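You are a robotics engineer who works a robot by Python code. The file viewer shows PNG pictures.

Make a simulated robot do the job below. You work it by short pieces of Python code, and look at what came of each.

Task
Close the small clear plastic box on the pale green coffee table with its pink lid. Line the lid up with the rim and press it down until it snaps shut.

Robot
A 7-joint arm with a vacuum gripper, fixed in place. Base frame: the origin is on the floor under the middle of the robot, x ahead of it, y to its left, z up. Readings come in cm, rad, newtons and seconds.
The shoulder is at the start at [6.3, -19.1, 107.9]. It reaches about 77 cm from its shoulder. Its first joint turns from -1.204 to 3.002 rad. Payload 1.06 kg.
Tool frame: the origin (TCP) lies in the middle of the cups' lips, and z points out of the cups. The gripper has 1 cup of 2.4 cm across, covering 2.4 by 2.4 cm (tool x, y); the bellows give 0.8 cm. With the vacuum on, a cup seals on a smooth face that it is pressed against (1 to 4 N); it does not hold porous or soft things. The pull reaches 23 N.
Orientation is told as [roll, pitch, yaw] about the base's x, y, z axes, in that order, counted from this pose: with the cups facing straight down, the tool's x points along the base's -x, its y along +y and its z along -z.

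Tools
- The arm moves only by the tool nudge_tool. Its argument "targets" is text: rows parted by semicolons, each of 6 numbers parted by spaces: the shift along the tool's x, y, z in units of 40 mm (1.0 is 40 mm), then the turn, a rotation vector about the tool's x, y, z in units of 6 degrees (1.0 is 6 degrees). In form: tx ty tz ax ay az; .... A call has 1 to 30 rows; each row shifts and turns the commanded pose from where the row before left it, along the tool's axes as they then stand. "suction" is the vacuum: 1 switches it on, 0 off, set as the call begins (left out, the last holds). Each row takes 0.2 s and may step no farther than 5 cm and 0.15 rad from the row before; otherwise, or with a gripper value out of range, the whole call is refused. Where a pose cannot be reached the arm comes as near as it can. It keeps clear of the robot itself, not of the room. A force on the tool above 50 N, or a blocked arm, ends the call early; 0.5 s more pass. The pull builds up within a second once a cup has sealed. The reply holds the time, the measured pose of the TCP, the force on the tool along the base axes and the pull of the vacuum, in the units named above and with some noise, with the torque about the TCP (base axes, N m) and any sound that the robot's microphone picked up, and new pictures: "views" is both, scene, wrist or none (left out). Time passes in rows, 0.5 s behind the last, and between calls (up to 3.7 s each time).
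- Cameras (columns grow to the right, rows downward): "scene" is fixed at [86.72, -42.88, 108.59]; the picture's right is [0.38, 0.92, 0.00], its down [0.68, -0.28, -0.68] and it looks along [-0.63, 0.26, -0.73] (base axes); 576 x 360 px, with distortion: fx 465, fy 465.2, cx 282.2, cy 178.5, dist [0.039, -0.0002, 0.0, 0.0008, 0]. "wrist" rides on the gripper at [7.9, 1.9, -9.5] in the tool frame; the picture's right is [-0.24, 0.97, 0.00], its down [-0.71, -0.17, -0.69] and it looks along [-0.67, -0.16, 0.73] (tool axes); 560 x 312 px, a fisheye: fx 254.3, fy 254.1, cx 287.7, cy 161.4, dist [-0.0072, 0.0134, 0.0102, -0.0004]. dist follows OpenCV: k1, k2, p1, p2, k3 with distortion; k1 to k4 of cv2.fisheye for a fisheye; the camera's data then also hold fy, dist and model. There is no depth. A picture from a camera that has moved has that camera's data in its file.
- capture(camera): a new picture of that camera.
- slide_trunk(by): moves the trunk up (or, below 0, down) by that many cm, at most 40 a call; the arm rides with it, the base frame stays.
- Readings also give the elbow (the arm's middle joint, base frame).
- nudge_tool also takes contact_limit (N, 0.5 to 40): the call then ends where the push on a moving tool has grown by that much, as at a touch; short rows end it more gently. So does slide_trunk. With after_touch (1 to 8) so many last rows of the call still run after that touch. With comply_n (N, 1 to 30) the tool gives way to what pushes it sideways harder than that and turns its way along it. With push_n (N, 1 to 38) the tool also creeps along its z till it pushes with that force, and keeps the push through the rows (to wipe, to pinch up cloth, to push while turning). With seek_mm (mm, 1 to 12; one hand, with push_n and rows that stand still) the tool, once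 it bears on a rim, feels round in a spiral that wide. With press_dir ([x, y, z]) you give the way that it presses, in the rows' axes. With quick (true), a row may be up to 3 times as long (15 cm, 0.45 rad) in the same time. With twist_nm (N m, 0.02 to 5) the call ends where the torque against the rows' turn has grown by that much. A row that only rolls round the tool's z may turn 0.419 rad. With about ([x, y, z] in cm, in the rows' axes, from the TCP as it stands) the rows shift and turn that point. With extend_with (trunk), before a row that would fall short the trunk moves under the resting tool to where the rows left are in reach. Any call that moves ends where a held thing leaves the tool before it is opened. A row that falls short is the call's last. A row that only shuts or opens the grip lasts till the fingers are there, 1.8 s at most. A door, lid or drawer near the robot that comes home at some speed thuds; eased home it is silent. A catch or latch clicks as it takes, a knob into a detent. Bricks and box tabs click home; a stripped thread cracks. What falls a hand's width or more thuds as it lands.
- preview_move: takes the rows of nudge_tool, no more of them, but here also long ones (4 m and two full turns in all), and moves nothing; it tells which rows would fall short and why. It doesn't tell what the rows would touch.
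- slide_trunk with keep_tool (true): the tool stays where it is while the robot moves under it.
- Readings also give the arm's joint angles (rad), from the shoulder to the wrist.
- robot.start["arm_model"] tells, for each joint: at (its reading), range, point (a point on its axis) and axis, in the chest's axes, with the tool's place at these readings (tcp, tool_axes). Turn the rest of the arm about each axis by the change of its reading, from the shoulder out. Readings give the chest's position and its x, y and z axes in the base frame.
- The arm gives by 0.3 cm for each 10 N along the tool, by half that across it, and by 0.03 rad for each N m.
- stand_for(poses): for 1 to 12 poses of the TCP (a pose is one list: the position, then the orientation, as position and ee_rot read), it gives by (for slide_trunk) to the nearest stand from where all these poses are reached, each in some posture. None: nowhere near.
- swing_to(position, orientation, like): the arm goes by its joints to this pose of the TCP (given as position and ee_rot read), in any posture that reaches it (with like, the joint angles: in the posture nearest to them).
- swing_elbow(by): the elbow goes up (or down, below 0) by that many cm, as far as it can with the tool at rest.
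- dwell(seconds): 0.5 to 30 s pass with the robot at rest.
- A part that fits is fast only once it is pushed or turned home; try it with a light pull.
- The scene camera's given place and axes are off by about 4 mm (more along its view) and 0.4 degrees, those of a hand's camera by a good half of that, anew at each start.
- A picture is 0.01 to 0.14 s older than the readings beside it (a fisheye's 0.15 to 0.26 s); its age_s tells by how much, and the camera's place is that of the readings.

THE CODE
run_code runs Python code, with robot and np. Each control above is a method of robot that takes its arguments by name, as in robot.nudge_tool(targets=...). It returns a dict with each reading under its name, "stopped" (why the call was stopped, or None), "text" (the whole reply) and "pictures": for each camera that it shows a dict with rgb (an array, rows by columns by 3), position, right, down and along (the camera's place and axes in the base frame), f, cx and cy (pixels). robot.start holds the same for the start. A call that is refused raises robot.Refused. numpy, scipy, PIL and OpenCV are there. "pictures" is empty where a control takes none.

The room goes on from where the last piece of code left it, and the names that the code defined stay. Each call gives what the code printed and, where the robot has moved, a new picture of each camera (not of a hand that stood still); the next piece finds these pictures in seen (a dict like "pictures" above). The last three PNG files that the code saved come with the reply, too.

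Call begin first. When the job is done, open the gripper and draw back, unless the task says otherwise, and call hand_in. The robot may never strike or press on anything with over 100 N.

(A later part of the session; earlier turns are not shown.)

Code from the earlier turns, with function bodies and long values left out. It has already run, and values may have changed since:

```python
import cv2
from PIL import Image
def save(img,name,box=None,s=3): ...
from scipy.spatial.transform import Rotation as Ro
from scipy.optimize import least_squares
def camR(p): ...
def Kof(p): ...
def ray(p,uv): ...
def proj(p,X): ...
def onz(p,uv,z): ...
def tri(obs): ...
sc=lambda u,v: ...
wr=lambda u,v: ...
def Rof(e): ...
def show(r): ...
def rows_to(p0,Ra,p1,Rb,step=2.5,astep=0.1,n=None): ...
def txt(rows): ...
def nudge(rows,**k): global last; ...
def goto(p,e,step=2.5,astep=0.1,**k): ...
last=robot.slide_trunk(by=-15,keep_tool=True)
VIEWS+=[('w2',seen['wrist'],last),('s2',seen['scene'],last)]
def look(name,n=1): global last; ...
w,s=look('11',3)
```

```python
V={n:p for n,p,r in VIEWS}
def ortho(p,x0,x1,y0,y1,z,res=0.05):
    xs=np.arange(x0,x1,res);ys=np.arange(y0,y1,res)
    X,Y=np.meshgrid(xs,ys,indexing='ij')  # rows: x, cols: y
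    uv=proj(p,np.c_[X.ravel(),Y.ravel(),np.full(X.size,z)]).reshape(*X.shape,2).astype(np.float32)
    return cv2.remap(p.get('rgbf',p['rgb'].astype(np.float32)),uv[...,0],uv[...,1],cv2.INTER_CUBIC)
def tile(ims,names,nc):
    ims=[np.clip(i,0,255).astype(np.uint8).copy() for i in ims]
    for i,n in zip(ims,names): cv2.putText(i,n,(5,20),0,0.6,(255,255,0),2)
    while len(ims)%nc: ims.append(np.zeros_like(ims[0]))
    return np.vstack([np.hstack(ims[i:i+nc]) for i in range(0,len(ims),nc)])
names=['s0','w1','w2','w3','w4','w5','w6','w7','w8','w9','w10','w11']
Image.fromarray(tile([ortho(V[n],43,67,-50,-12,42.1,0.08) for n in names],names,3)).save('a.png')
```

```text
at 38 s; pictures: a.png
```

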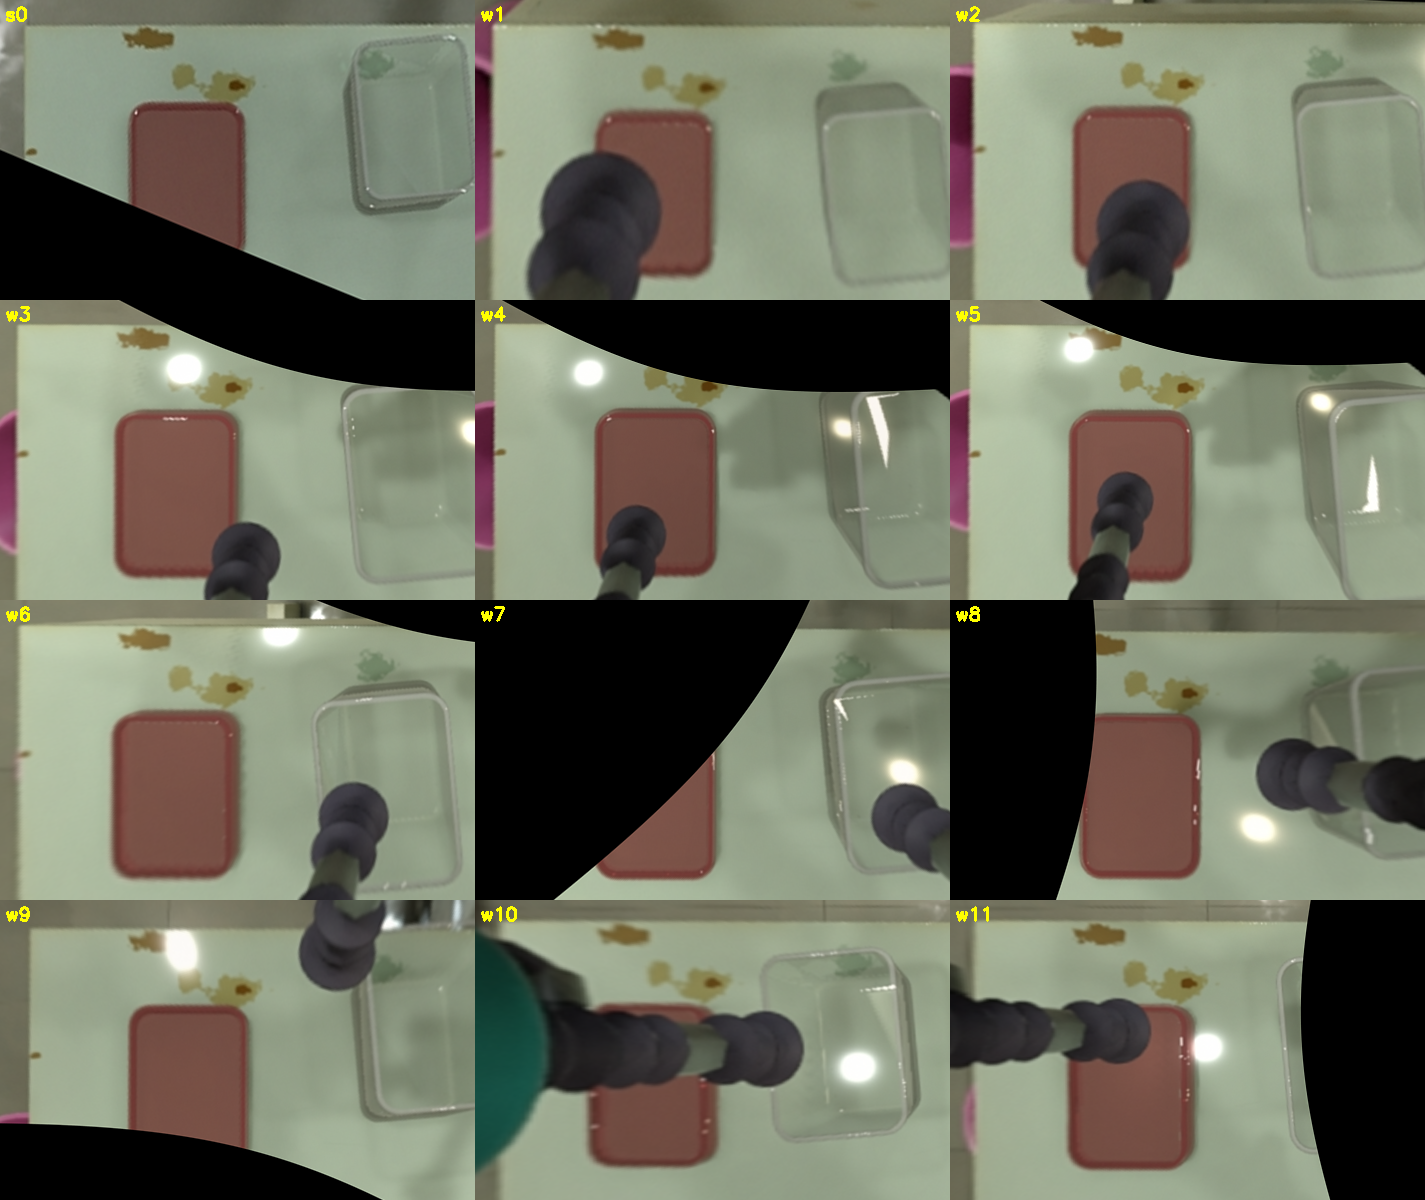

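```python
def centroid(p,c,hw,kind,z=42.1):
    res=0.025
    x0,y0=c[0]-hw[0],c[1]-hw[1]
    im=ortho(p,x0,c[0]+hw[0],y0,c[1]+hw[1],z,res)
    R,G,B=im[...,0],im[...,1],im[...,2]
    if kind=='dark': f=(R-G)/(R+G+1)
    elif kind=='yel': f=(G-B)/(G+B+1)
    elif kind=='green': f=(G-R)/(G+R+1)
    f=cv2.GaussianBlur(f,(0,0),1.5)
    lo=np.percentile(f,25);hi=np.percentile(f,99)
    m=(f>(lo+hi)/2).astype(np.uint8)
    n,lab,st,ce=cv2.connectedComponentsWithStats(m)
    k=1+np.argmax(st[1:,4])
    X=np.array([x0+ce[k][1]*res,y0+ce[k][0]*res,z])
    return X,proj(p,X)[0],st[k,4]*res*res
feat={'A':((49.9,-31.2),(1.2,1.5),'dark',['s0','w1','w2','w3','w5','w6','w8','w9','w10','w11']),
'B':((46.1,-38.3),(1.2,3),'dark',['s0','w1','w2','w3','w6','w10','w11']),
'C':((49.1,-35.5),(1.6,1.4),'yel',['s0','w1','w2','w5','w6','w8','w10','w11']),
'E':((55.3,-47.7),(0.9,0.8),'dark',['s0','w3','w4','w5','w9']),
'F':((48.2,-20),(1.9,2.2),'green',['w1','w2','w6'])}
OBS=[]
for k,(c,hw,kind,vs) in feat.items():
    for n in vs:
        X,uv,a=centroid(V[n],c,hw,kind);print(k,n,X,uv,round(a,2));OBS.append((k,n,uv))
```

```text
A s0 [ 49.815 -31.137  42.1  ] [261.927 284.251] 0.65
A w1 [ 49.978 -31.514  42.1  ] [317.295  97.306] 0.74
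A w2 [ 49.701 -31.237  42.1  ] [284.934  75.432] 0.66
A w3 [ 49.973 -31.418  42.1  ] [225.948  32.014] 0.75
A w5 [ 50.005 -31.253  42.1  ] [317.841  39.655] 0.75
A w6 [ 49.987 -31.333  42.1  ] [159.717  93.091] 0.73
A w8 [ 50.436 -30.922  42.1  ] [340.224  79.815] 0.73
A w9 [ 50.146 -30.631  42.1  ] [340.902 118.012] 0.64
A w10 [ 49.612 -31.041  42.1  ] [240.13  176.065] 0.65
A w11 [ 49.632 -30.979  42.1  ] [239.552 103.697] 0.67
B s0 [ 46.059 -38.042  42.1  ] [213.845 279.756] 3.92
B w1 [ 46.145 -38.425  42.1  ] [268.479  85.385] 3.78
B w2 [ 45.929 -38.114  42.1  ] [218.497  61.414] 3.99
B w3 [ 46.094 -38.425  42.1  ] [137.292  20.584] 4.23
B w6 [ 46.149 -38.339  42.1  ] [95.044 83.345] 4.15
B w10 [ 45.761 -37.968  42.1  ] [219.977 206.294] 3.8
B w11 [ 45.76  -37.961  42.1  ] [209.566 160.656] 4.24
C s0 [ 49.066 -35.346  42.1  ] [235.578 289.401] 2.54
C w1 [ 49.212 -35.741  42.1  ] [290.161  98.425] 2.38
C w2 [ 48.943 -35.442  42.1  ] [248.343  77.999] 2.53
C w5 [ 49.245 -35.51   42.1  ] [251.691  43.711] 2.9
C w6 [ 49.22  -35.617  42.1  ] [125.669  99.102] 2.65
C w8 [ 49.647 -35.172  42.1  ] [348.552  35.41 ] 2.73
C w10 [ 48.835 -35.263  42.1  ] [237.73 196.13] 2.38
C w11 [ 48.852 -35.243  42.1  ] [235.059 141.231] 2.7
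E s0 [ 55.129 -47.523  42.1  ] [168.422 353.774] 0.25
E w3 [ 55.296 -48.253  42.1  ] [113.13  129.659] 0.27
E w4 [ 55.234 -48.222  42.1  ] [146.856 122.955] 0.44
E w5 [ 55.319 -48.267  42.1  ] [146.525 148.496] 0.42
E w9 [ 55.413 -47.241  42.1  ] [479.364  50.234] 0.23
F w1 [ 48.467 -20.3    42.1  ] [384.962  77.478] 3.76
F w2 [ 48.153 -20.124  42.1  ] [377.954  46.615] 4.04
F w6 [ 48.429 -20.041  42.1  ] [265.331  42.74 ] 4.18
at 38 s; pictures: none, as the robot has not moved
```

```python
OBS=[o for o in OBS if not(o[0]=='E' and o[1] in('w4','w5'))]
for n,uv in {'w3':(160,136),'w4':(226,62),'w5':(217,136),'w6':(114,260),'w9':(1179,311),'w10':(558,596),'w11':(540,538),'w0':(592,378)}.items(): OBS.append(('D',n,np.array(wr(*uv))))
OBS.append(('D','s0',np.array([152,296.])))
# candy corners (free points)
for n,uv in {'w3':(946,525),'w4':(1083,530),'w5':(1070,571),'w6':(804,573),'w7':(408,472),'w10':(1157,288)}.items(): OBS.append(('G',n,np.array(wr(*uv))))
for n,uv in {'w3':(1032,484),'w4':(1178,485),'w5':(1163,529),'w6':(875,542),'w7':(506,510),'w10':(1143,204)}.items(): OBS.append(('H',n,np.array(wr(*uv))))
def corr(p,d):
    q=dict(p);R=camR(p)
    q['position']=p['position']+R.T@d[:3]
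    R2=Ro.from_rotvec(d[3:6]).as_matrix()@R
    q['right'],q['down'],q['along']=R2
    return q
keys=sorted(set(o[0] for o in OBS));vn=sorted(set(o[1] for o in OBS if o[1][0]=='w'))
P0={k:tri([(V[n],uv) for kk,n,uv in OBS if kk==k])[0] for k in keys}
def unpack(x):
    dw,ds=x[:6],x[6:12];zt=x[12];P={k:x[13+3*i:16+3*i] for i,k in enumerate(keys)}
    o=13+3*len(keys);dv={n:x[o+6*i:o+6*i+6] for i,n in enumerate(vn)}
    return dw,ds,zt,P,dv
def res(x):
    dw,ds,zt,P,dv=unpack(x);r=[]
    C={n:corr(V[n],dw+dv[n]) for n in vn};C['s0']=corr(V['s0'],ds)
    for k,n,uv in OBS: r+=list((proj(C[n],P[k])[0]-uv)/(0.25 if k in'ABCF' else 0.6))
    for k in 'ABCDEF': r.append((P[k][2]-zt)/0.02)
    r+=list(dw[:3]/0.25)+list(dw[3:]/0.005)+list(ds[:3]/0.45)+list(ds[3:]/0.007)
    for n in vn: r+=list(dv[n][:3]/0.03)+list(dv[n][3:]/0.0015)
    return np.array(r)
x0=np.r_[np.zeros(12),42.1,np.concatenate([P0[k] for k in keys]),np.zeros(6*len(vn))]
so=least_squares(res,x0,loss='soft_l1',x_scale='jac')
dw,ds,zt,P,dv=unpack(so.x);print(dw,ds,zt,P,sep='\n')
cov=np.linalg.inv(so.jac.T@so.jac);print(np.sqrt(np.diag(cov))[:16])
rr=res(so.x)
for i,o in enumerate(OBS): print(o[0],o[1],rr[2*i:2*i+2].round(1),end=' | ')
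print();print(dv)
```

```text
[ 0.262 -0.068  0.071  0.002 -0.005 -0.   ]
[ 0.154 -0.065 -0.632  0.001 -0.002 -0.002]
42.1530705840041
{'A': array([ 50.06 , -30.954,  42.152]), 'B': array([ 46.257, -37.874,  42.157]), 'C': array([ 49.305, -35.174,  42.157]), 'D': array([ 45.193, -47.903,  42.15 ]), 'E': array([ 55.35 , -47.49 ,  42.155]), 'F': array([ 48.502, -19.772,  42.147]), 'G': array([ 76.623, -19.389,  42.368]), 'H': array([ 72.933, -14.97 ,  43.326])}
[0.055 0.178 0.187 0.002 0.002 0.002 0.369 0.354 0.443 0.005 0.005 0.004 0.269 0.031 0.029 0.268]
A s0 [-0.1  0. ] | A w1 [ 0.3 -0.1] | A w2 [0.  0.2] | A w3 [ 0.3 -0.2] | A w5 [0.1 0.4] | A w6 [-0.1 -0.1] | A w8 [ 0.3 -0.4] | A w9 [-0.1  0. ] | A w10 [-0.2 -0.2] | A w11 [-0.   0.4] | B s0 [ 0.3 -0.2] | B w1 [-0.1  0.2] | B w2 [-1.9 -0.3] | B w3 [0.7 0.1] | B w6 [ 0.  -0.2] | B w10 [-0.1  0.2] | B w11 [ 0.3 -0.1] | C s0 [0.3 0.1] | C w1 [ 0.2 -0. ] | C w2 [-0.5  0.3] | C w5 [-0.3 -0.3] | C w6 [ 0.4 -0.2] | C w8 [-0.1  0. ] | C w10 [-0.1  0.1] | C w11 [ 0.1 -0.1] | E s0 [-0.3  0.1] | E w3 [ 0.3 -0.4] | E w9 [-0.  -0.1] | F w1 [ 0.1 -0.5] | F w2 [2.4 0.5] | F w6 [-0.9  0.1] | D w3 [-0.7  0.4] | D w4 [-0.3 -0.2] | D w5 [0.4 0.3] | D w6 [-0.2 -0.2] | D w9 [-1.2  0.8] | D w10 [1.1 0.1] | D w11 [-0.3 -0.5] | D w0 [1.2 1. ] | D s0 [-1.7  0. ] | G w3 [-1.  -0.3] | G w4 [0.9 0.2] | G w5 [-0.2 -1.9] | G w6 [-0.3  0.6] | G w7 [-0.5  1.1] | G w10 [-0.1 -0.4] | H w3 [-0.  -0.9] | H w4 [0.3 0.5] | H w5 [-0.3 -0.7] | H w6 [0.  0.7] | H w7 [-0.2  0.1] | H w10 [-0. -0.] | 
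{'w0': array([ 0.006,  0.005,  0.001,  0.001, -0.001,  0.   ]), 'w1': array([ 0.012, -0.009, -0.005, -0.001, -0.002,  0.   ]), 'w10': array([-0.003, -0.003, -0.001, -0.   ,  0.   ,  0.001]), 'w11': array([ 0.01 ,  0.002,  0.007, -0.   , -0.001, -0.   ]), 'w2': array([-0.012,  0.056, -0.011,  0.007,  0.001, -0.   ]), 'w3': array([ 0.037, -0.024,  0.015, -0.001, -0.001, -0.001]), 'w4': array([ 0.005,  0.005, -0.012,  0.   , -0.001, -0.   ]), 'w5': array([-0.005, -0.007,  0.014, -0.001,  0.001,  0.001]), 'w6': array([-0.041, -0.004, -0.003,  0.   ,  0.002, -0.001]), 'w7': array([-0.006,  0.01 , -0.004,  0.001,  0.001,  0.   ]), 'w8': array([ 0.006, -0.015, -0.006, -0.001, -0.   ,  0.   ]), 'w9': array([-0.009,  0.005,  0.007,  0.   ,  0.001, -0.   ])}
at 38 s; pictures: none, as the robot has not moved
```

```python
def C(n): return corr(V[n],ds if n[0]=='s' else dw+dv.get(n,0))
names=['s0','w3','w5','w6','w7','w8','w9','w10']
Image.fromarray(tile([ortho(C(n),47,63,-25,-12,46.7,0.033) for n in names],names,4)).save('a.png')
names=['s0','w3','w4','w5','w6','w8','w9','w11']
Image.fromarray(tile([ortho(C(n),50,66,-41.5,-28.5,42.8,0.033) for n in names],names,4)).save('b.png')
```

```text
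at 38 s; pictures: a.png, b.png
```

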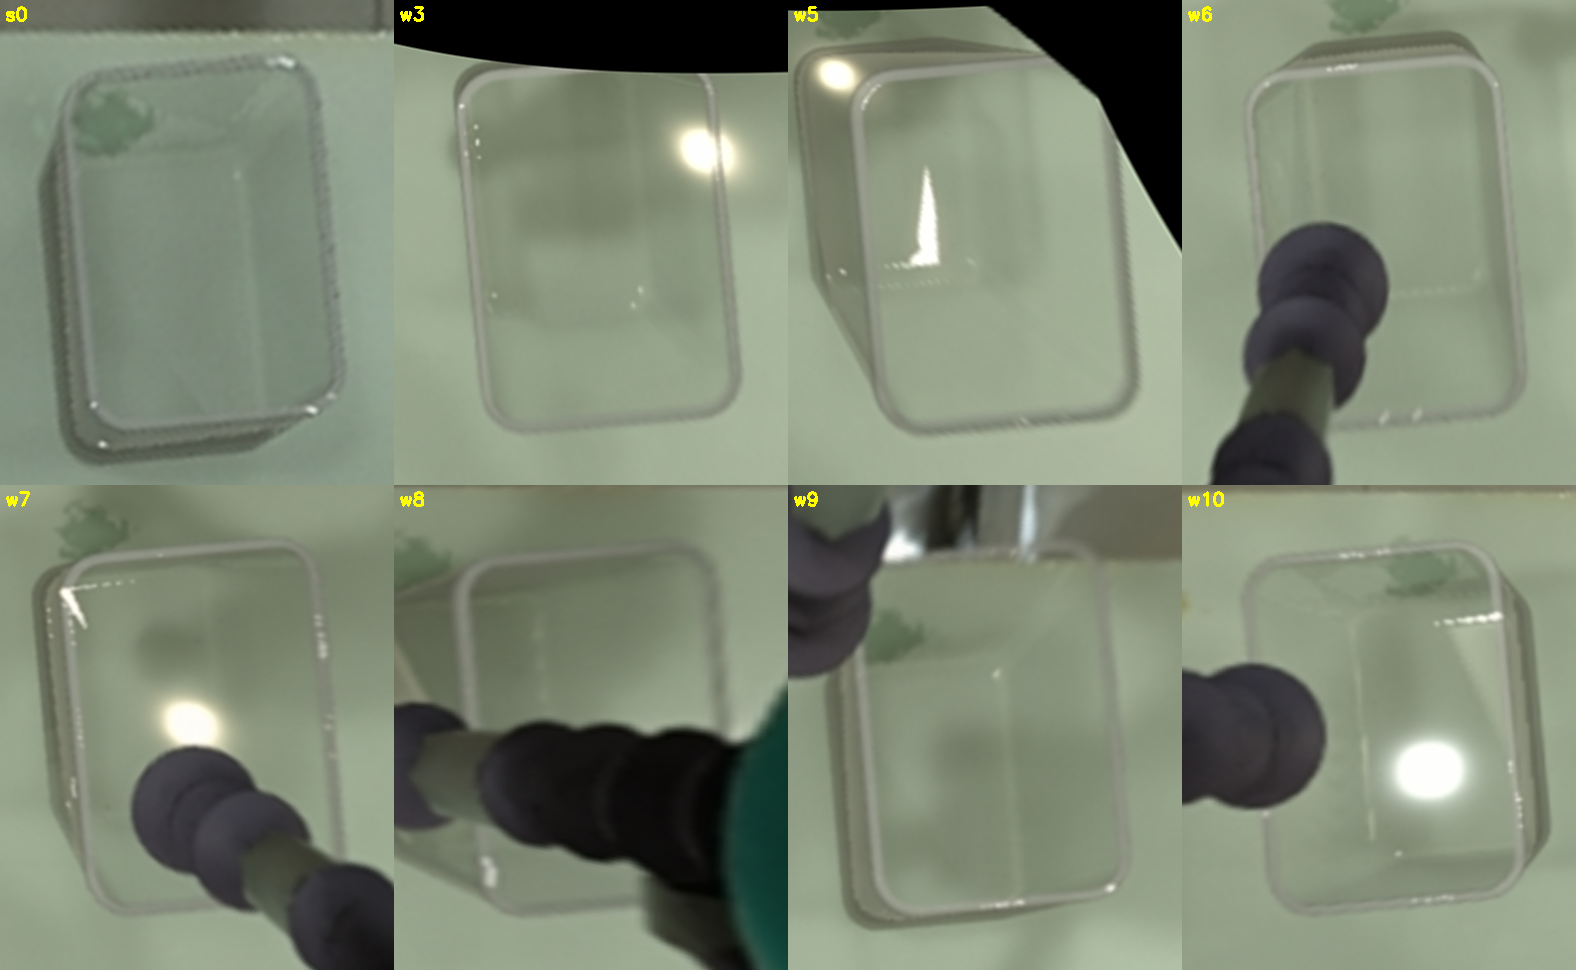

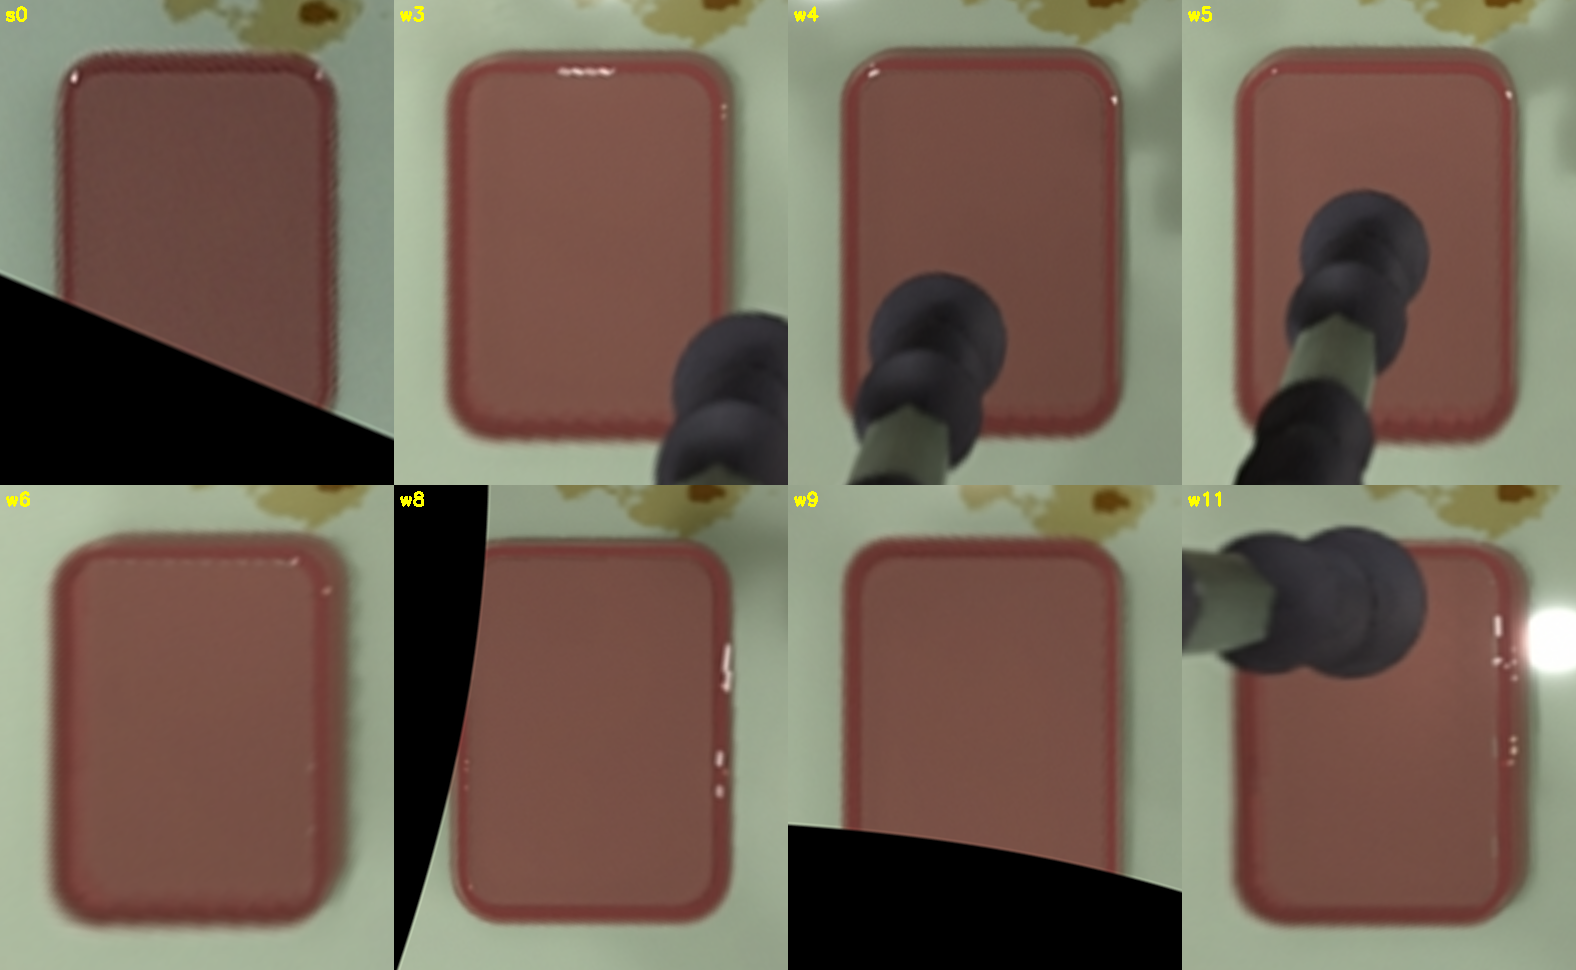

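```python
from scipy.ndimage import map_coordinates,gaussian_filter1d
def rr_pts(a,b,r,ns=14,nc=3):
    P=[];N=[]
    for s in(1,-1):
        for t in np.linspace(-(a-r),a-r,ns): P.append((t,s*b));N.append((0,s))
        for t in np.linspace(-(b-r),b-r,int(ns*0.7)): P.append((s*a,t));N.append((s,0))
    for sx in(1,-1):
        for sy in(1,-1):
            for t in np.linspace(0,np.pi/2,nc+2)[1:-1]:
                n=(sx*np.cos(t),sy*np.sin(t));N.append(n);P.append((sx*(a-r)+r*n[0],sy*(b-r)+r*n[1]))
    return np.array(P),np.array(N,float)
def rot2(t): return np.array([[np.cos(t),-np.sin(t)],[np.sin(t),np.cos(t)]])
def sdf(Q,a,b,r):
    q=np.abs(Q)-[a-r,b-r]
    return np.linalg.norm(np.maximum(q,0),axis=1)+np.minimum(q.max(1),0)-r
def samp(p,uv):
    im=p.get('rgbf',p['rgb'].astype(np.float32))
    return np.stack([map_coordinates(im[...,c],[uv[:,1],uv[:,0]],order=1,cval=0) for c in range(3)],1)
def inview(p,uv):
    h,w=p['rgb'].shape[:2]
    ok=(uv[:,0]>2)&(uv[:,0]<w-3)&(uv[:,1]>2)&(uv[:,1]<h-3)
    if p['model']=='fisheye':
        ok&=np.hypot(uv[:,0]-280,uv[:,1]-156)<278
        ok&=~((uv[:,0]>252)&(uv[:,0]<311)&(uv[:,1]>128))
        ok&=~((uv[:,0]>195)&(uv[:,0]<350)&(uv[:,1]>215))
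    return ok.all()
def rimpts(p,par,w=0.55):
    cx,cy,th,a,b,r,z=par
    Pp,N=rr_pts(a,b,r);Pp=Pp@rot2(th).T+[cx,cy];N=N@rot2(th).T
    ts=np.arange(-w,w+.001,0.02);out=[]
    for q,n in zip(Pp,N):
        X=np.c_[q+ts[:,None]*n,np.full(len(ts),z)];uv=proj(p,X)
        if not inview(p,uv): continue
        c=samp(p,uv)
        if c.max()>200 or c.sum(1).min()<200: continue
        f=(c[:,1]-(c[:,0]+c[:,2])/2)/c.sum(1)
        f=gaussian_filter1d(f,2)
        base=np.linspace(f[:4].mean(),f[-4:].mean(),len(f));g=base-f
        if g.max()<0.008: continue
        ww=np.clip(g-0.5*g.max(),0,None);t=(ww*ts).sum()/ww.sum()
        out.append(proj(p,np.r_[q+t*n,z])[0])
    return np.array(out).reshape(-1,2)
def fitrim(cams,par,fix=None):
    par=np.array(par,float)
    for it in range(3):
        pts={n:rimpts(p,par) for n,p in cams.items()}
        def rs(x,split=False):
            o={}
            for n,p in cams.items():
                if len(pts[n])==0: continue
                Q=(onz(p,pts[n],x[6])[:,:2]-x[:2])@rot2(x[2]);o[n]=sdf(Q,*x[3:6])
            if split: return o
            v=np.concatenate(list(o.values()))
            if fix is not None: v=np.r_[v,(x[3:]-fix[3:])*100]
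            return v
        so=least_squares(rs,par,loss='soft_l1',f_scale=0.04);par=so.x
    return par,{n:(len(v),round(v.std(),3)) for n,v in rs(par,True).items()}
bn=['s0','w3','w4','w5','w6','w7','w8','w9','w10','w11']
BOX,inf=fitrim({n:C(n) for n in bn},[55,-18.4,0.085,5.9,4.15,1.3,46.7]);print(BOX,inf)
for n in bn: print(n,fitrim({n:C(n)},BOX,BOX)[0][:3])
def lidpts(p,par,w=0.7):
    cx,cy,th,a,b,r,z,zb=par
    Pp,N=rr_pts(a,b,r);Pp=Pp@rot2(th).T+[cx,cy];N=N@rot2(th).T
    ts=np.arange(-w,w+.001,0.02);out=[];near=[]
    for q,n in zip(Pp,N):
        v=p['position']-np.r_[q,z];nr=(v[:2]@n)>0
        zz=zb if nr else z
        X=np.c_[q+ts[:,None]*n,np.full(len(ts),zz)];uv=proj(p,X)
        if not inview(p,uv): continue
        c=samp(p,uv)
        if c.max()>215 or c.sum(1).min()<120: continue
        f=gaussian_filter1d(c[:,0]-c[:,1],1.5)
        lo=f[-6:].mean();hi=f.max()
        if hi-lo<25: continue
        thr=lo+(hi-lo)*(0.3 if nr else 0.5)
        i=np.where(f>thr)[0][-1]
        if i>=len(ts)-1: continue
        t=ts[i]+0.02*(f[i]-thr)/(f[i]-f[i+1])
        out.append(proj(p,np.r_[q+t*n,zz])[0]);near.append(nr)
    return np.array(out).reshape(-1,2),np.array(near,bool)
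def fitlid(cams,par,fix=None,usenear=True):
    par=np.array(par,float)
    for it in range(3):
        pts={n:lidpts(p,par) for n,p in cams.items()}
        def rs(x,split=False):
            o={}
            for n,p in cams.items():
                uv,nr=pts[n]
                if len(uv)==0: continue
                z=np.where(nr,x[7],x[6])[:,None]
                Q=(onz(p,uv,z)[:,:2]-x[:2])@rot2(x[2]);o[n]=sdf(Q,*x[3:6])*np.where(nr,1 if usenear else 0.01,1)
            if split: return o
            v=np.concatenate(list(o.values()))
            if fix is not None: v=np.r_[v,(x[3:]-fix[3:])*100]
            return v
        so=least_squares(rs,par,loss='soft_l1',f_scale=0.04);par=so.x
    return par,{n:(len(v),round(v.std(),3)) for n,v in rs(par,True).items()}
ln=['s0','w3','w4','w5','w6','w7','w8','w9','w10','w11']
LID,inf=fitlid({n:C(n) for n in ln},[58.05,-35.05,0,6.3,4.55,1.5,43,42.2]);print(LID,inf)
print(fitlid({n:C(n) for n in ln},LID,None,False))
for n in ln: print(n,fitlid({n:C(n)},LID,LID)[0][:3])
```

```text
[ 54.994 -18.313   0.09    5.811   4.103   1.335  46.695] {'s0': (47, np.float64(0.03)), 'w3': (43, np.float64(0.045)), 'w4': (29, np.float64(0.09)), 'w5': (35, np.float64(0.052)), 'w6': (42, np.float64(0.017)), 'w7': (44, np.float64(0.033)), 'w8': (23, np.float64(0.038)), 'w9': (46, np.float64(0.045)), 'w10': (50, np.float64(0.02)), 'w11': (21, np.float64(0.02))}
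s0 [ 54.99  -18.32    0.089]
w3 [ 55.05  -18.27    0.094]
w4 [ 54.847 -18.401   0.09 ]
w5 [ 55.027 -18.254   0.089]
w6 [ 54.976 -18.303   0.091]
w7 [ 54.941 -18.327   0.085]
w8 [ 55.026 -18.278   0.096]
w9 [ 55.014 -18.361   0.088]
w10 [ 54.991 -18.336   0.092]
w11 [ 55.013 -18.284   0.092]
[ 58.115 -35.076  -0.      6.264   4.578   1.675  42.954  42.07 ] {'s0': (37, np.float64(0.015)), 'w3': (49, np.float64(0.031)), 'w4': (46, np.float64(0.079)), 'w5': (46, np.float64(0.04)), 'w6': (58, np.float64(0.026)), 'w7': (24, np.float64(0.016)), 'w8': (41, np.float64(0.029)), 'w9': (39, np.float64(0.03)), 'w10': (17, np.float64(0.014)), 'w11': (38, np.float64(0.038))}
(array([ 58.107, -35.077,   0.   ,   6.257,   4.556,   1.656,  42.974,  42.052]), {'s0': (37, np.float64(0.022)), 'w3': (49, np.float64(0.009)), 'w4': (46, np.float64(0.059)), 'w5': (46, np.float64(0.019)), 'w6': (58, np.float64(0.012)), 'w7': (24, np.float64(0.012)), 'w8': (41, np.float64(0.032)), 'w9': (39, np.float64(0.015)), 'w10': (17, np.float64(0.008)), 'w11': (38, np.float64(0.037))})
s0 [ 58.079 -35.061   0.003]
w3 [ 58.137 -35.085  -0.001]
w4 [ 58.03  -35.139  -0.004]
w5 [ 58.144 -35.103  -0.002]
w6 [ 58.124 -35.07   -0.003]
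w7 [ 58.091 -35.07   -0.   ]
w8 [ 58.123 -35.063   0.001]
w9 [ 58.099 -35.042  -0.001]
w10 [ 58.108 -35.072   0.   ]
w11 [ 58.17  -35.046  -0.003]
at 38 s; pictures: none, as the robot has not moved
```

```python
goto([58.11,-35.07,49],[0,0,0])
goto([58.11,-35.07,44.6],[0,0,0],step=1.0)
goto([58.11,-35.07,44.2],[0,0,0],step=1.0)
w,s=look('12',3);show(last);print(last['joint angles']);save(w['rgb'],'a.png',None,2.5)
print(fitlid({'a':C('w12')},LID,LID))
```

```text
{'t': 41.4, 'position': [58.29, -35.29, 49.21], 'ee_rot': [-0.002, 0.002, -0.005], 'force': [0.4, -0.5, -0.3], 'wrist_torque': [0.02, 0.01, -0.01], 'pull': 0.0, 'stopped': None} []
{'t': 42.8, 'position': [58.08, -34.93, 44.46], 'ee_rot': [-0.001, 0.002, 0.003], 'force': [0.9, 0.2, 0.1], 'wrist_torque': [-0.02, -0.01, 0.02], 'pull': 0.1, 'stopped': None} []
{'t': 43.3, 'position': [58.1, -35.14, 44.18], 'ee_rot': [-0.001, 0.002, 0.003], 'force': [0.1, -0.2, 0.4], 'wrist_torque': [0.01, -0.01, 0.02], 'pull': 0.0, 'stopped': None} []
{'t': 43.8, 'position': [58.1, -35.12, 44.19], 'ee_rot': [-0.001, 0.002, 0.003], 'force': [-0.7, -0.3, 0.5], 'wrist_torque': [-0.01, 0.0, -0.01], 'pull': 0.1, 'stopped': None} []
[1.824, 0.963, -1.264, 1.55, 1.267, -1.415, 0.56]
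Traceback (most recent call last):
  File "code14", line 6, in <module>
    print(fitlid({'a':C('w12')},LID,LID))
                      ~^^^^^^^
  File "code12", line 2, in C
    def C(n): return corr(V[n],ds if n[0]=='s' else dw+dv.get(n,0))
                          ~^^^
KeyError: 'w12'
at 44 s; pictures: scene, wrist, a.png
```

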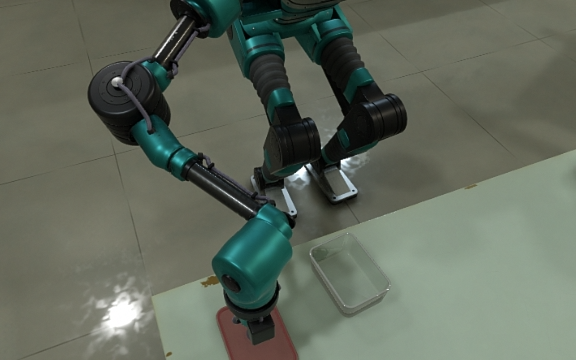

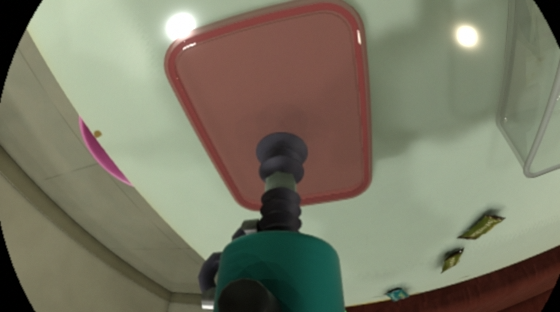

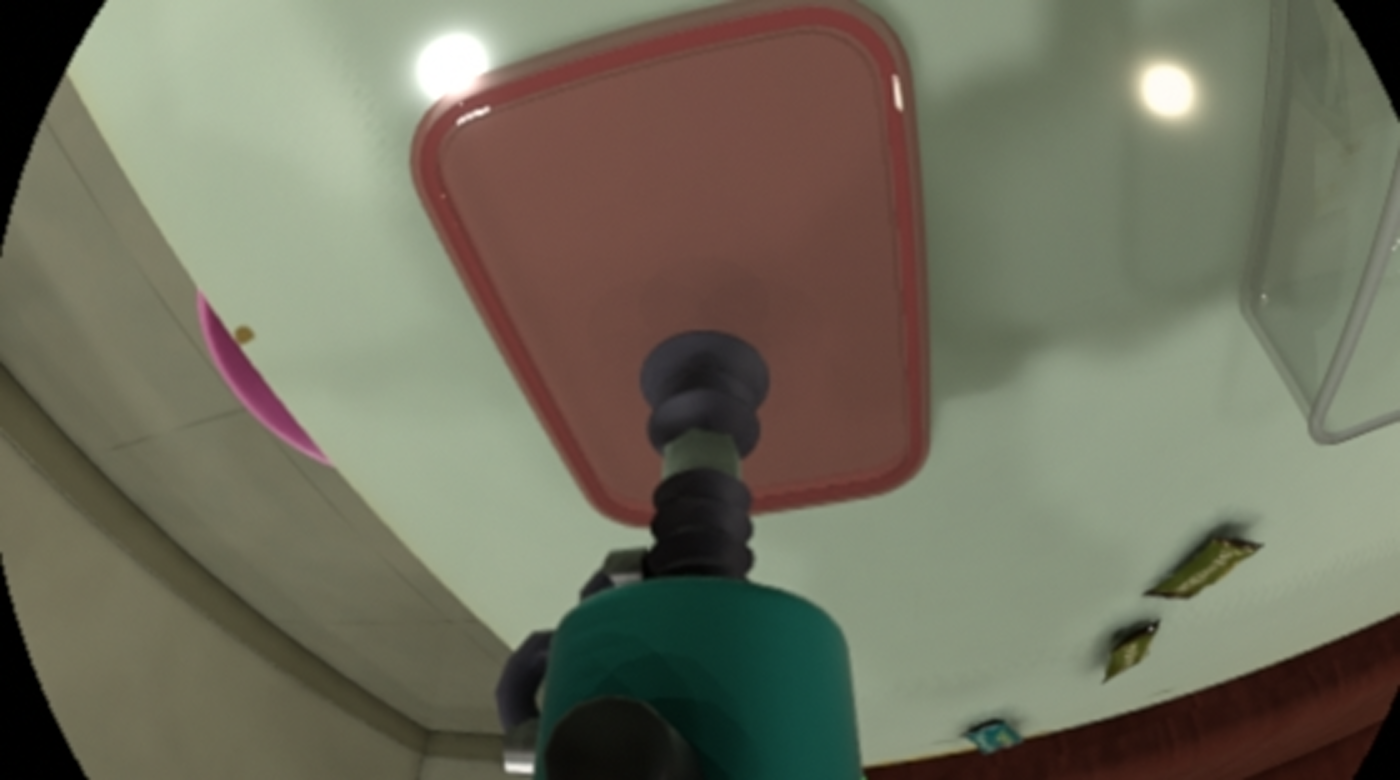

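```python
def C(n):
    p=[q for m,q,r in VIEWS if m==n][-1]
    return corr(p,ds if n[0]=='s' else dw+dv.get(n,0))
print(fitlid({'a':C('w12')},LID,LID))
r=nudge([[0,0.012,0.05,0,0,0]]+[[0,0,0.03,0,0,0]]*16,contact_limit=3)
print(r['text'])
last=robot.dwell(seconds=0.5);print(last['text'])
```

```text
(array([ 57.993, -35.078,  -0.003,   6.264,   4.578,   1.675,  42.954,  42.07 ]), {'a': (43, np.float64(0.022))})
{'t': 47.7, 'position': [58.17, -35.19, 42.57], 'ee_rot': [-0.001, 0.002, 0.003], 'force': [-0.9, 0.7, 2.1], 'wrist_torque': [0.02, 0.0, 0.0], 'pull': 0.1, 'stopped': "stopped in row 17: the force on the tool changed by as much as was asked; the commanded pose now lies on the row's line, as far along as the tool got"} ["stopped in row 17: the force on the tool changed by as much as was asked; the commanded pose now lies on the row's line, as far along as the tool got"]
t: 47.7
position: [58.17, -35.19, 42.57]
ee_rot: [-0.001, 0.002, 0.003]
force: [-0.9, 0.7, 2.1]
wrist_torque: [0.02, 0.0, 0.0]
pull: 0.1
joint angles: [1.799, 0.941, -1.269, 1.511, 1.248, -1.384, 0.548]
elbow: [30.43, -41.59, 66.84]
joints allow a turn about the tool's z of: [2.443, -3.491]
trunk travel left (down, up): [-7.4, 41.8]
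chest position: [11.87, -0.03, 78.5]
chest axes: [[0.6943, -0.0001, -0.7196], [0.0, 1.0, -0.0001], [0.7196, 0.0001, 0.6943]]
stopped in row 17: the force on the tool changed by as much as was asked; the commanded pose now lies on the row's line, as far along as the tool got
t: 48.2
position: [58.12, -34.96, 42.51]
ee_rot: [-0.001, 0.002, 0.003]
force: [0.2, -1.1, 2.1]
mean force: [0.17, -0.41, 2.37]
wrist_torque: [0.03, -0.01, 0.02]
pull: 0.0
joint angles: [1.799, 0.939, -1.269, 1.511, 1.248, -1.384, 0.55]
elbow: [30.72, -41.78, 66.87]
trunk travel left (down, up): [-7.4, 41.8]
chest position: [11.86, -0.04, 78.5]
chest axes: [[0.6944, 0.0, -0.7196], [0.0, 1.0, 0.0], [0.7196, 0.0, 0.6944]]
at 48 s; pictures: scene, wrist
```

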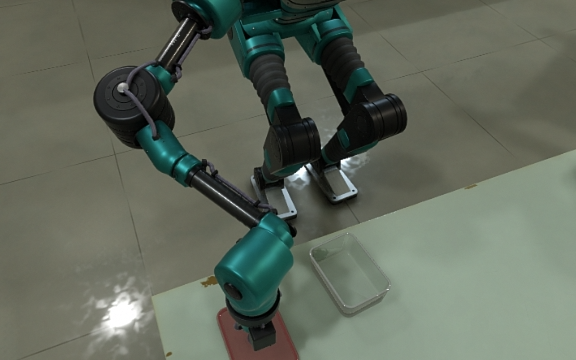

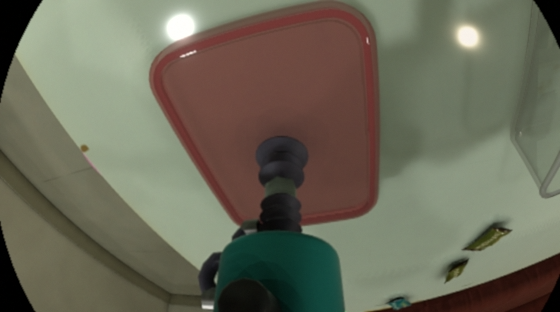

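```python
w,s=look('13',3);print(fitlid({'a':C('w13')},LID,LID));show(last)
nudge([[0]*6]*5,suction=1)
last=robot.dwell(seconds=0.5);show(last)
if last['pull']>8:
    w,s=look('14',3);print(fitlid({'a':C('w14')},LID,LID));show(last)
    nudge([[0,0,-0.1,0,0,0]]*4+[[0,0,-0.3,0,0,0]]*6)
    w,s=look('15',3);print(last['text']);save(w['rgb'],'a.png',None,2.5)
```

```text
(array([ 58.186, -35.055,  -0.002,   6.264,   4.578,   1.675,  42.954,  42.07 ]), {'a': (36, np.float64(0.013))})
{'t': 48.7, 'position': [58.12, -34.95, 42.51], 'ee_rot': [-0.001, 0.002, 0.003], 'force': [-0.1, -1.1, 3.0], 'wrist_torque': [0.01, -0.01, 0.02], 'pull': 0.0, 'stopped': None} []
{'t': 50.0, 'position': [58.12, -34.95, 42.47], 'ee_rot': [-0.002, 0.0, -0.006], 'force': [-0.7, 0.2, 2.0], 'wrist_torque': [-0.01, 0.0, 0.03], 'pull': 22.9, 'stopped': None} []
{'t': 50.6, 'position': [58.12, -34.95, 42.48], 'ee_rot': [-0.002, 0.0, -0.006], 'force': [0.2, -1.0, 1.2], 'wrist_torque': [0.01, 0.01, 0.02], 'pull': 22.8, 'stopped': None} []
(array([ 58.136, -35.071,  -0.002,   6.264,   4.578,   1.675,  42.954,  42.07 ]), {'a': (37, np.float64(0.01))})
{'t': 51.1, 'position': [58.12, -34.95, 42.48], 'ee_rot': [-0.002, 0.0, -0.006], 'force': [0.2, -0.4, 1.5], 'wrist_torque': [-0.01, -0.01, 0.01], 'pull': 23.0, 'stopped': None} []
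{'t': 53.5, 'position': [58.04, -35.09, 51.22], 'ee_rot': [-0.002, 0.0, -0.006], 'force': [0.3, 0.3, 0.3], 'wrist_torque': [0.02, 0.01, 0.01], 'pull': 23.0, 'stopped': None} []
t: 54.0
position: [58.02, -35.07, 51.23]
ee_rot: [-0.002, 0.0, -0.006]
force: [0.7, 0.5, 0.6]
mean force: [-0.1, -0.04, 0.16]
wrist_torque: [0.0, 0.02, 0.01]
pull: 22.9
joint angles: [1.908, 1.012, -1.176, 1.651, 1.33, -1.585, 0.595]
elbow: [29.99, -43.42, 69.73]
trunk travel left (down, up): [-7.4, 41.8]
chest position: [11.88, -0.04, 78.5]
chest axes: [[0.6942, 0.0, -0.7197], [0.0, 1.0, 0.0], [0.7197, 0.0, 0.6942]]
at 54 s; pictures: scene, wrist, a.png
```

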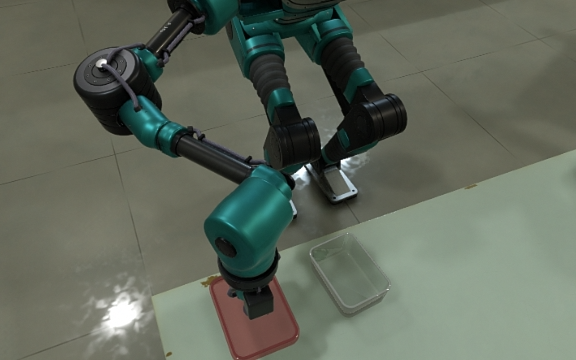

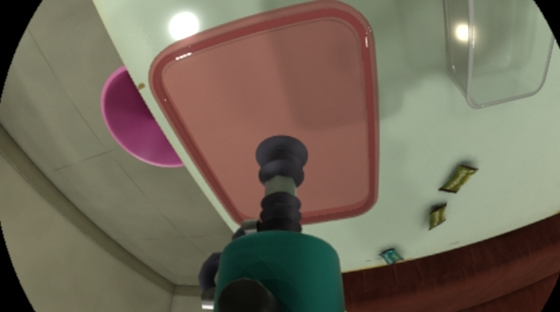

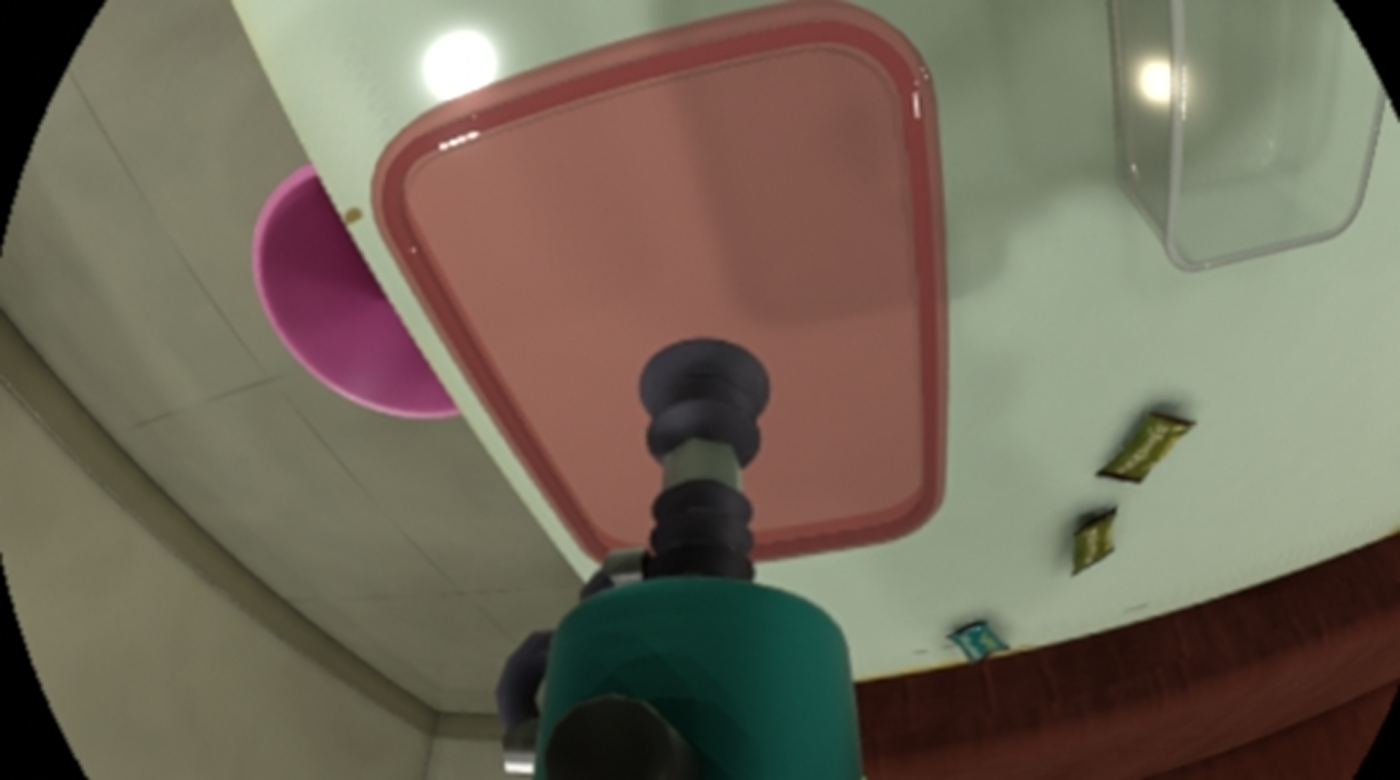

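```python
def lid_guess(r):
    p=r['position'];g=LID.copy();g[0]=p[0];g[1]=p[1]-0.1;g[2]=r['ee_rot'][2]+0.004;g[6]=LID[6]+p[2]-42.48;g[7]=LID[7]+p[2]-42.48;return g
g=lid_guess(last)
for n in('w15','s15'): print(n,fitlid({'a':C(n)},g,g))
goto([55.0,-18.25,51.2],[0,0,0.086],step=1.5)
goto([55.0,-18.25,49],[0,0,0.086],step=0.6)
w,s=look('16',4);show(last);g=lid_guess(last)
for n in('w16','s16'): print(n,fitlid({'a':C(n)},g,g))
save(w['rgb'],'a.png',None,2.5);save(s['rgb'],'b.png',(270,190,430,330),6)
```

```text
w15 (array([ 57.987, -35.093,   0.004,   6.264,   4.578,   1.675,  51.704,  50.82 ]), {'a': (31, np.float64(0.024))})
s15 (array([ 58.173, -35.126,   0.003,   6.264,   4.578,   1.675,  51.704,  50.82 ]), {'a': (36, np.float64(0.048))})
{'t': 56.7, 'position': [54.84, -18.12, 51.36], 'ee_rot': [0.004, -0.002, 0.091], 'force': [0.0, 0.7, 0.0], 'wrist_torque': [0.03, -0.01, -0.01], 'pull': 22.9, 'stopped': None} []
{'t': 58.0, 'position': [55.14, -18.4, 48.87], 'ee_rot': [-0.002, 0.002, 0.081], 'force': [0.2, 0.4, 0.1], 'wrist_torque': [0.05, 0.01, 0.01], 'pull': 22.7, 'stopped': None} []
{'t': 58.5, 'position': [55.18, -18.33, 48.99], 'ee_rot': [0.0, 0.001, 0.083], 'force': [0.8, 0.5, -0.5], 'wrist_torque': [0.01, 0.01, -0.01], 'pull': 23.3, 'stopped': None} []
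w16 (array([ 54.823, -18.463,   0.08 ,   6.264,   4.578,   1.675,  49.464,  48.58 ]), {'a': (38, np.float64(0.068))})
s16 (array([ 55.387, -18.465,   0.092,   6.264,   4.578,   1.675,  49.464,  48.58 ]), {'a': (44, np.float64(0.024))})
at 58 s; pictures: scene, wrist, a.png, b.png
```

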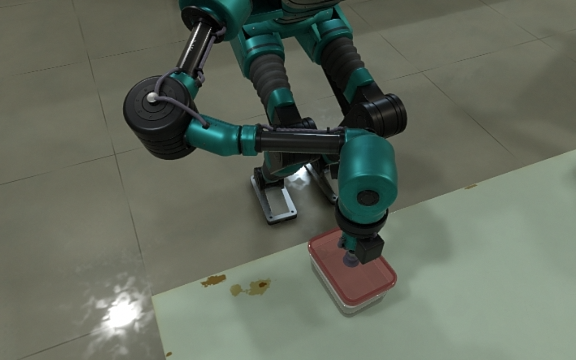

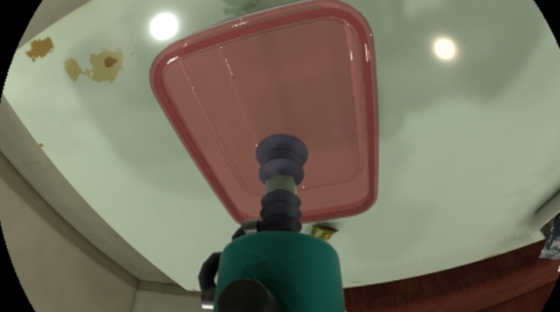

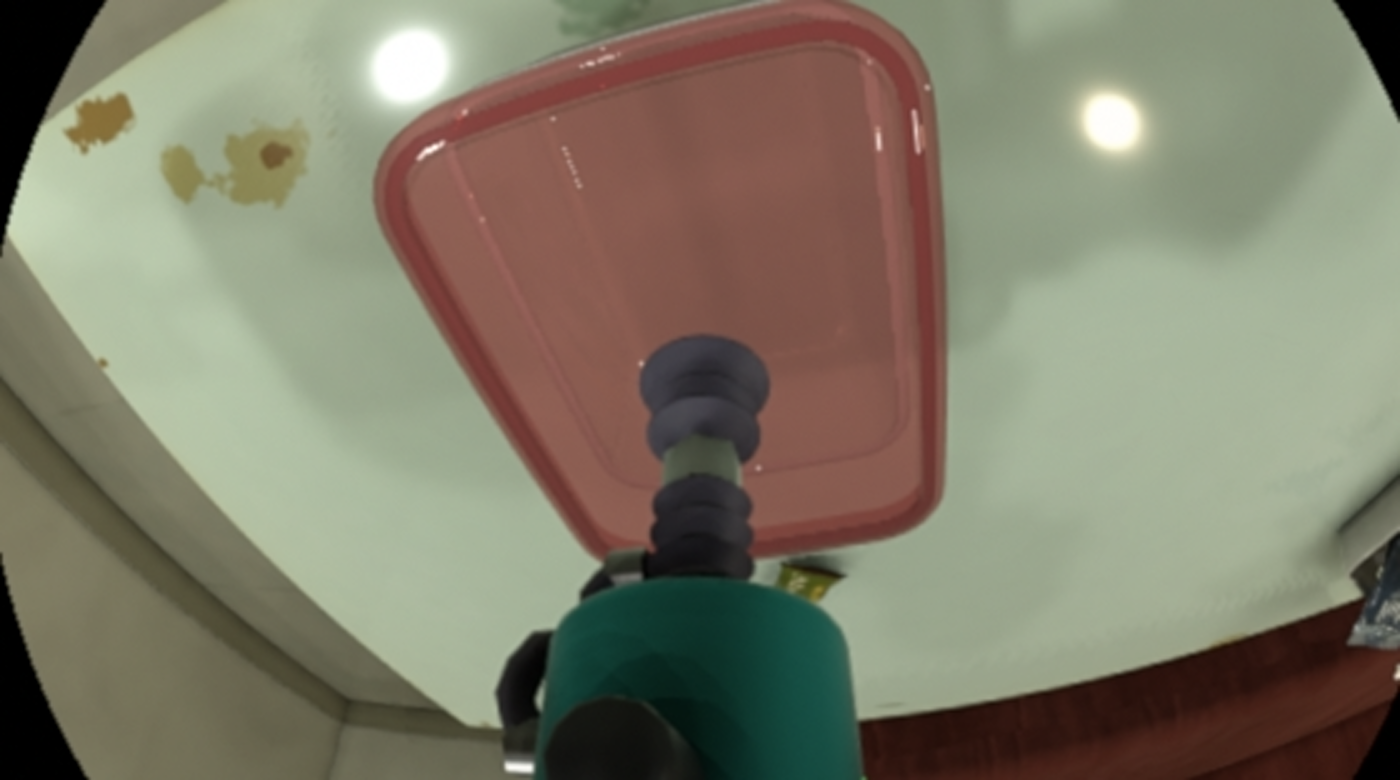

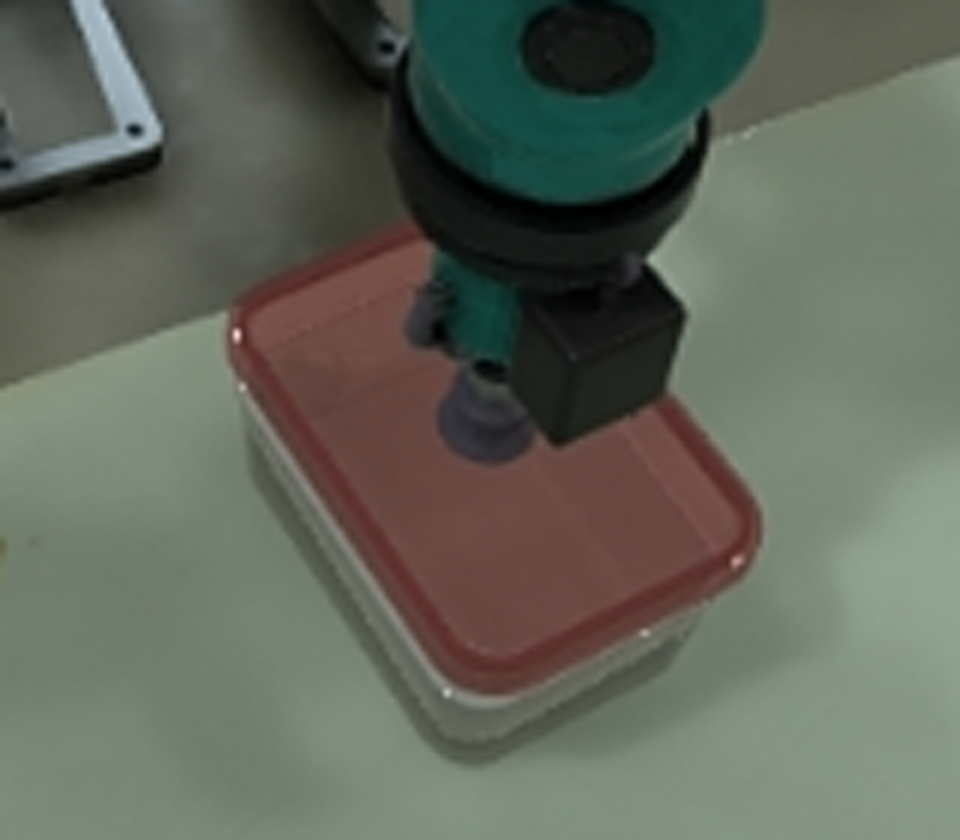

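```python
def fitlid6(cams,g,tilt=False):
    x=np.array([g[0],g[1],g[6],g[2],0,0.]);H=LID[6]-LID[7]
    def local(p,x):
        R=Ro.from_euler('xyz',[x[4],x[5],x[3]]).as_matrix();q=dict(p)
        q['position']=R.T@(p['position']-x[:3])
        for k in('right','down','along'): q[k]=R.T@p[k]
        return q
    par=np.r_[0,0,0,LID[3:6],0,-H]
    for it in range(4):
        pts={n:lidpts(local(p,x),par) for n,p in cams.items()}
        def rs(x,split=False):
            o={}
            for n,p in cams.items():
                uv,nr=pts[n];z=np.where(nr,-H,0)[:,None]
                o[n]=sdf(onz(local(p,x),uv,z)[:,:2],*LID[3:6])*np.where(nr,0.5,1)
            if split: return o
            return np.r_[np.concatenate(list(o.values())),x[4:]*(0.3 if tilt else 300)]
        x=least_squares(rs,x,loss='soft_l1',f_scale=0.03).x
    return x,{n:(len(v),round(float(v.std()),3)) for n,v in rs(x,True).items()}
for k in('14','15','16'):
    r=[r for m,q,r in VIEWS if m=='w'+k][-1];g=lid_guess(r);print(k,r['position'],r['ee_rot'])
    print(' w',fitlid6({'w':C('w'+k)},g));print(' wt',fitlid6({'w':C('w'+k)},g,True))
    if k!='14':
        print(' ws',fitlid6({'w':C('w'+k),'s':C('s'+k)},g));print(' wst',fitlid6({'w':C('w'+k),'s':C('s'+k)},g,True))
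w=C('w16')
for k in 'ABC':
    c,hw,kind,_=feat[k];print(k,centroid(w,P[k],hw,kind,zt)[0]-P[k])
```

```text
14 [58.12, -34.95, 42.48] [-0.002, 0.0, -0.006]
 w (array([ 58.167, -35.079,  42.913,  -0.002,   0.   ,  -0.   ]), {'w': (38, 0.012)})
 wt (array([ 58.144, -35.096,  42.915,  -0.001,   0.008,  -0.001]), {'w': (38, 0.007)})
15 [58.02, -35.07, 51.23] [-0.002, 0.0, -0.006]
 w (array([ 58.039, -35.088,  51.622,  -0.001,   0.   ,  -0.   ]), {'w': (33, 0.015)})
 wt (array([ 58.014, -35.098,  51.613,  -0.001,   0.006,  -0.003]), {'w': (36, 0.02)})
 ws (array([ 58.043, -35.088,  51.626,  -0.001,   0.   ,   0.   ]), {'w': (33, 0.015), 's': (35, 0.019)})
 wst (array([ 58.058, -35.102,  51.654,   0.001,   0.006,   0.009]), {'w': (32, 0.014), 's': (35, 0.018)})
16 [55.18, -18.33, 48.99] [0.0, 0.001, 0.083]
 w (array([ 54.902, -18.461,  49.225,   0.088,   0.   ,  -0.   ]), {'w': (38, 0.009)})
 wt (array([ 54.888, -18.467,  49.223,   0.089,   0.002,  -0.002]), {'w': (38, 0.007)})
 ws (array([ 55.216, -18.425,  49.212,   0.093,  -0.   ,   0.   ]), {'w': (40, 0.113), 's': (44, 0.039)})
 wst (array([ 55.217, -18.379,  49.159,   0.094,  -0.026,   0.006]), {'w': (39, 0.084), 's': (44, 0.042)})
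A [-0.235 -0.156  0.001]
B [-0.221 -0.118 -0.004]
C [-0.231 -0.129 -0.004]
at 58 s; pictures: none, as the robot has not moved
```

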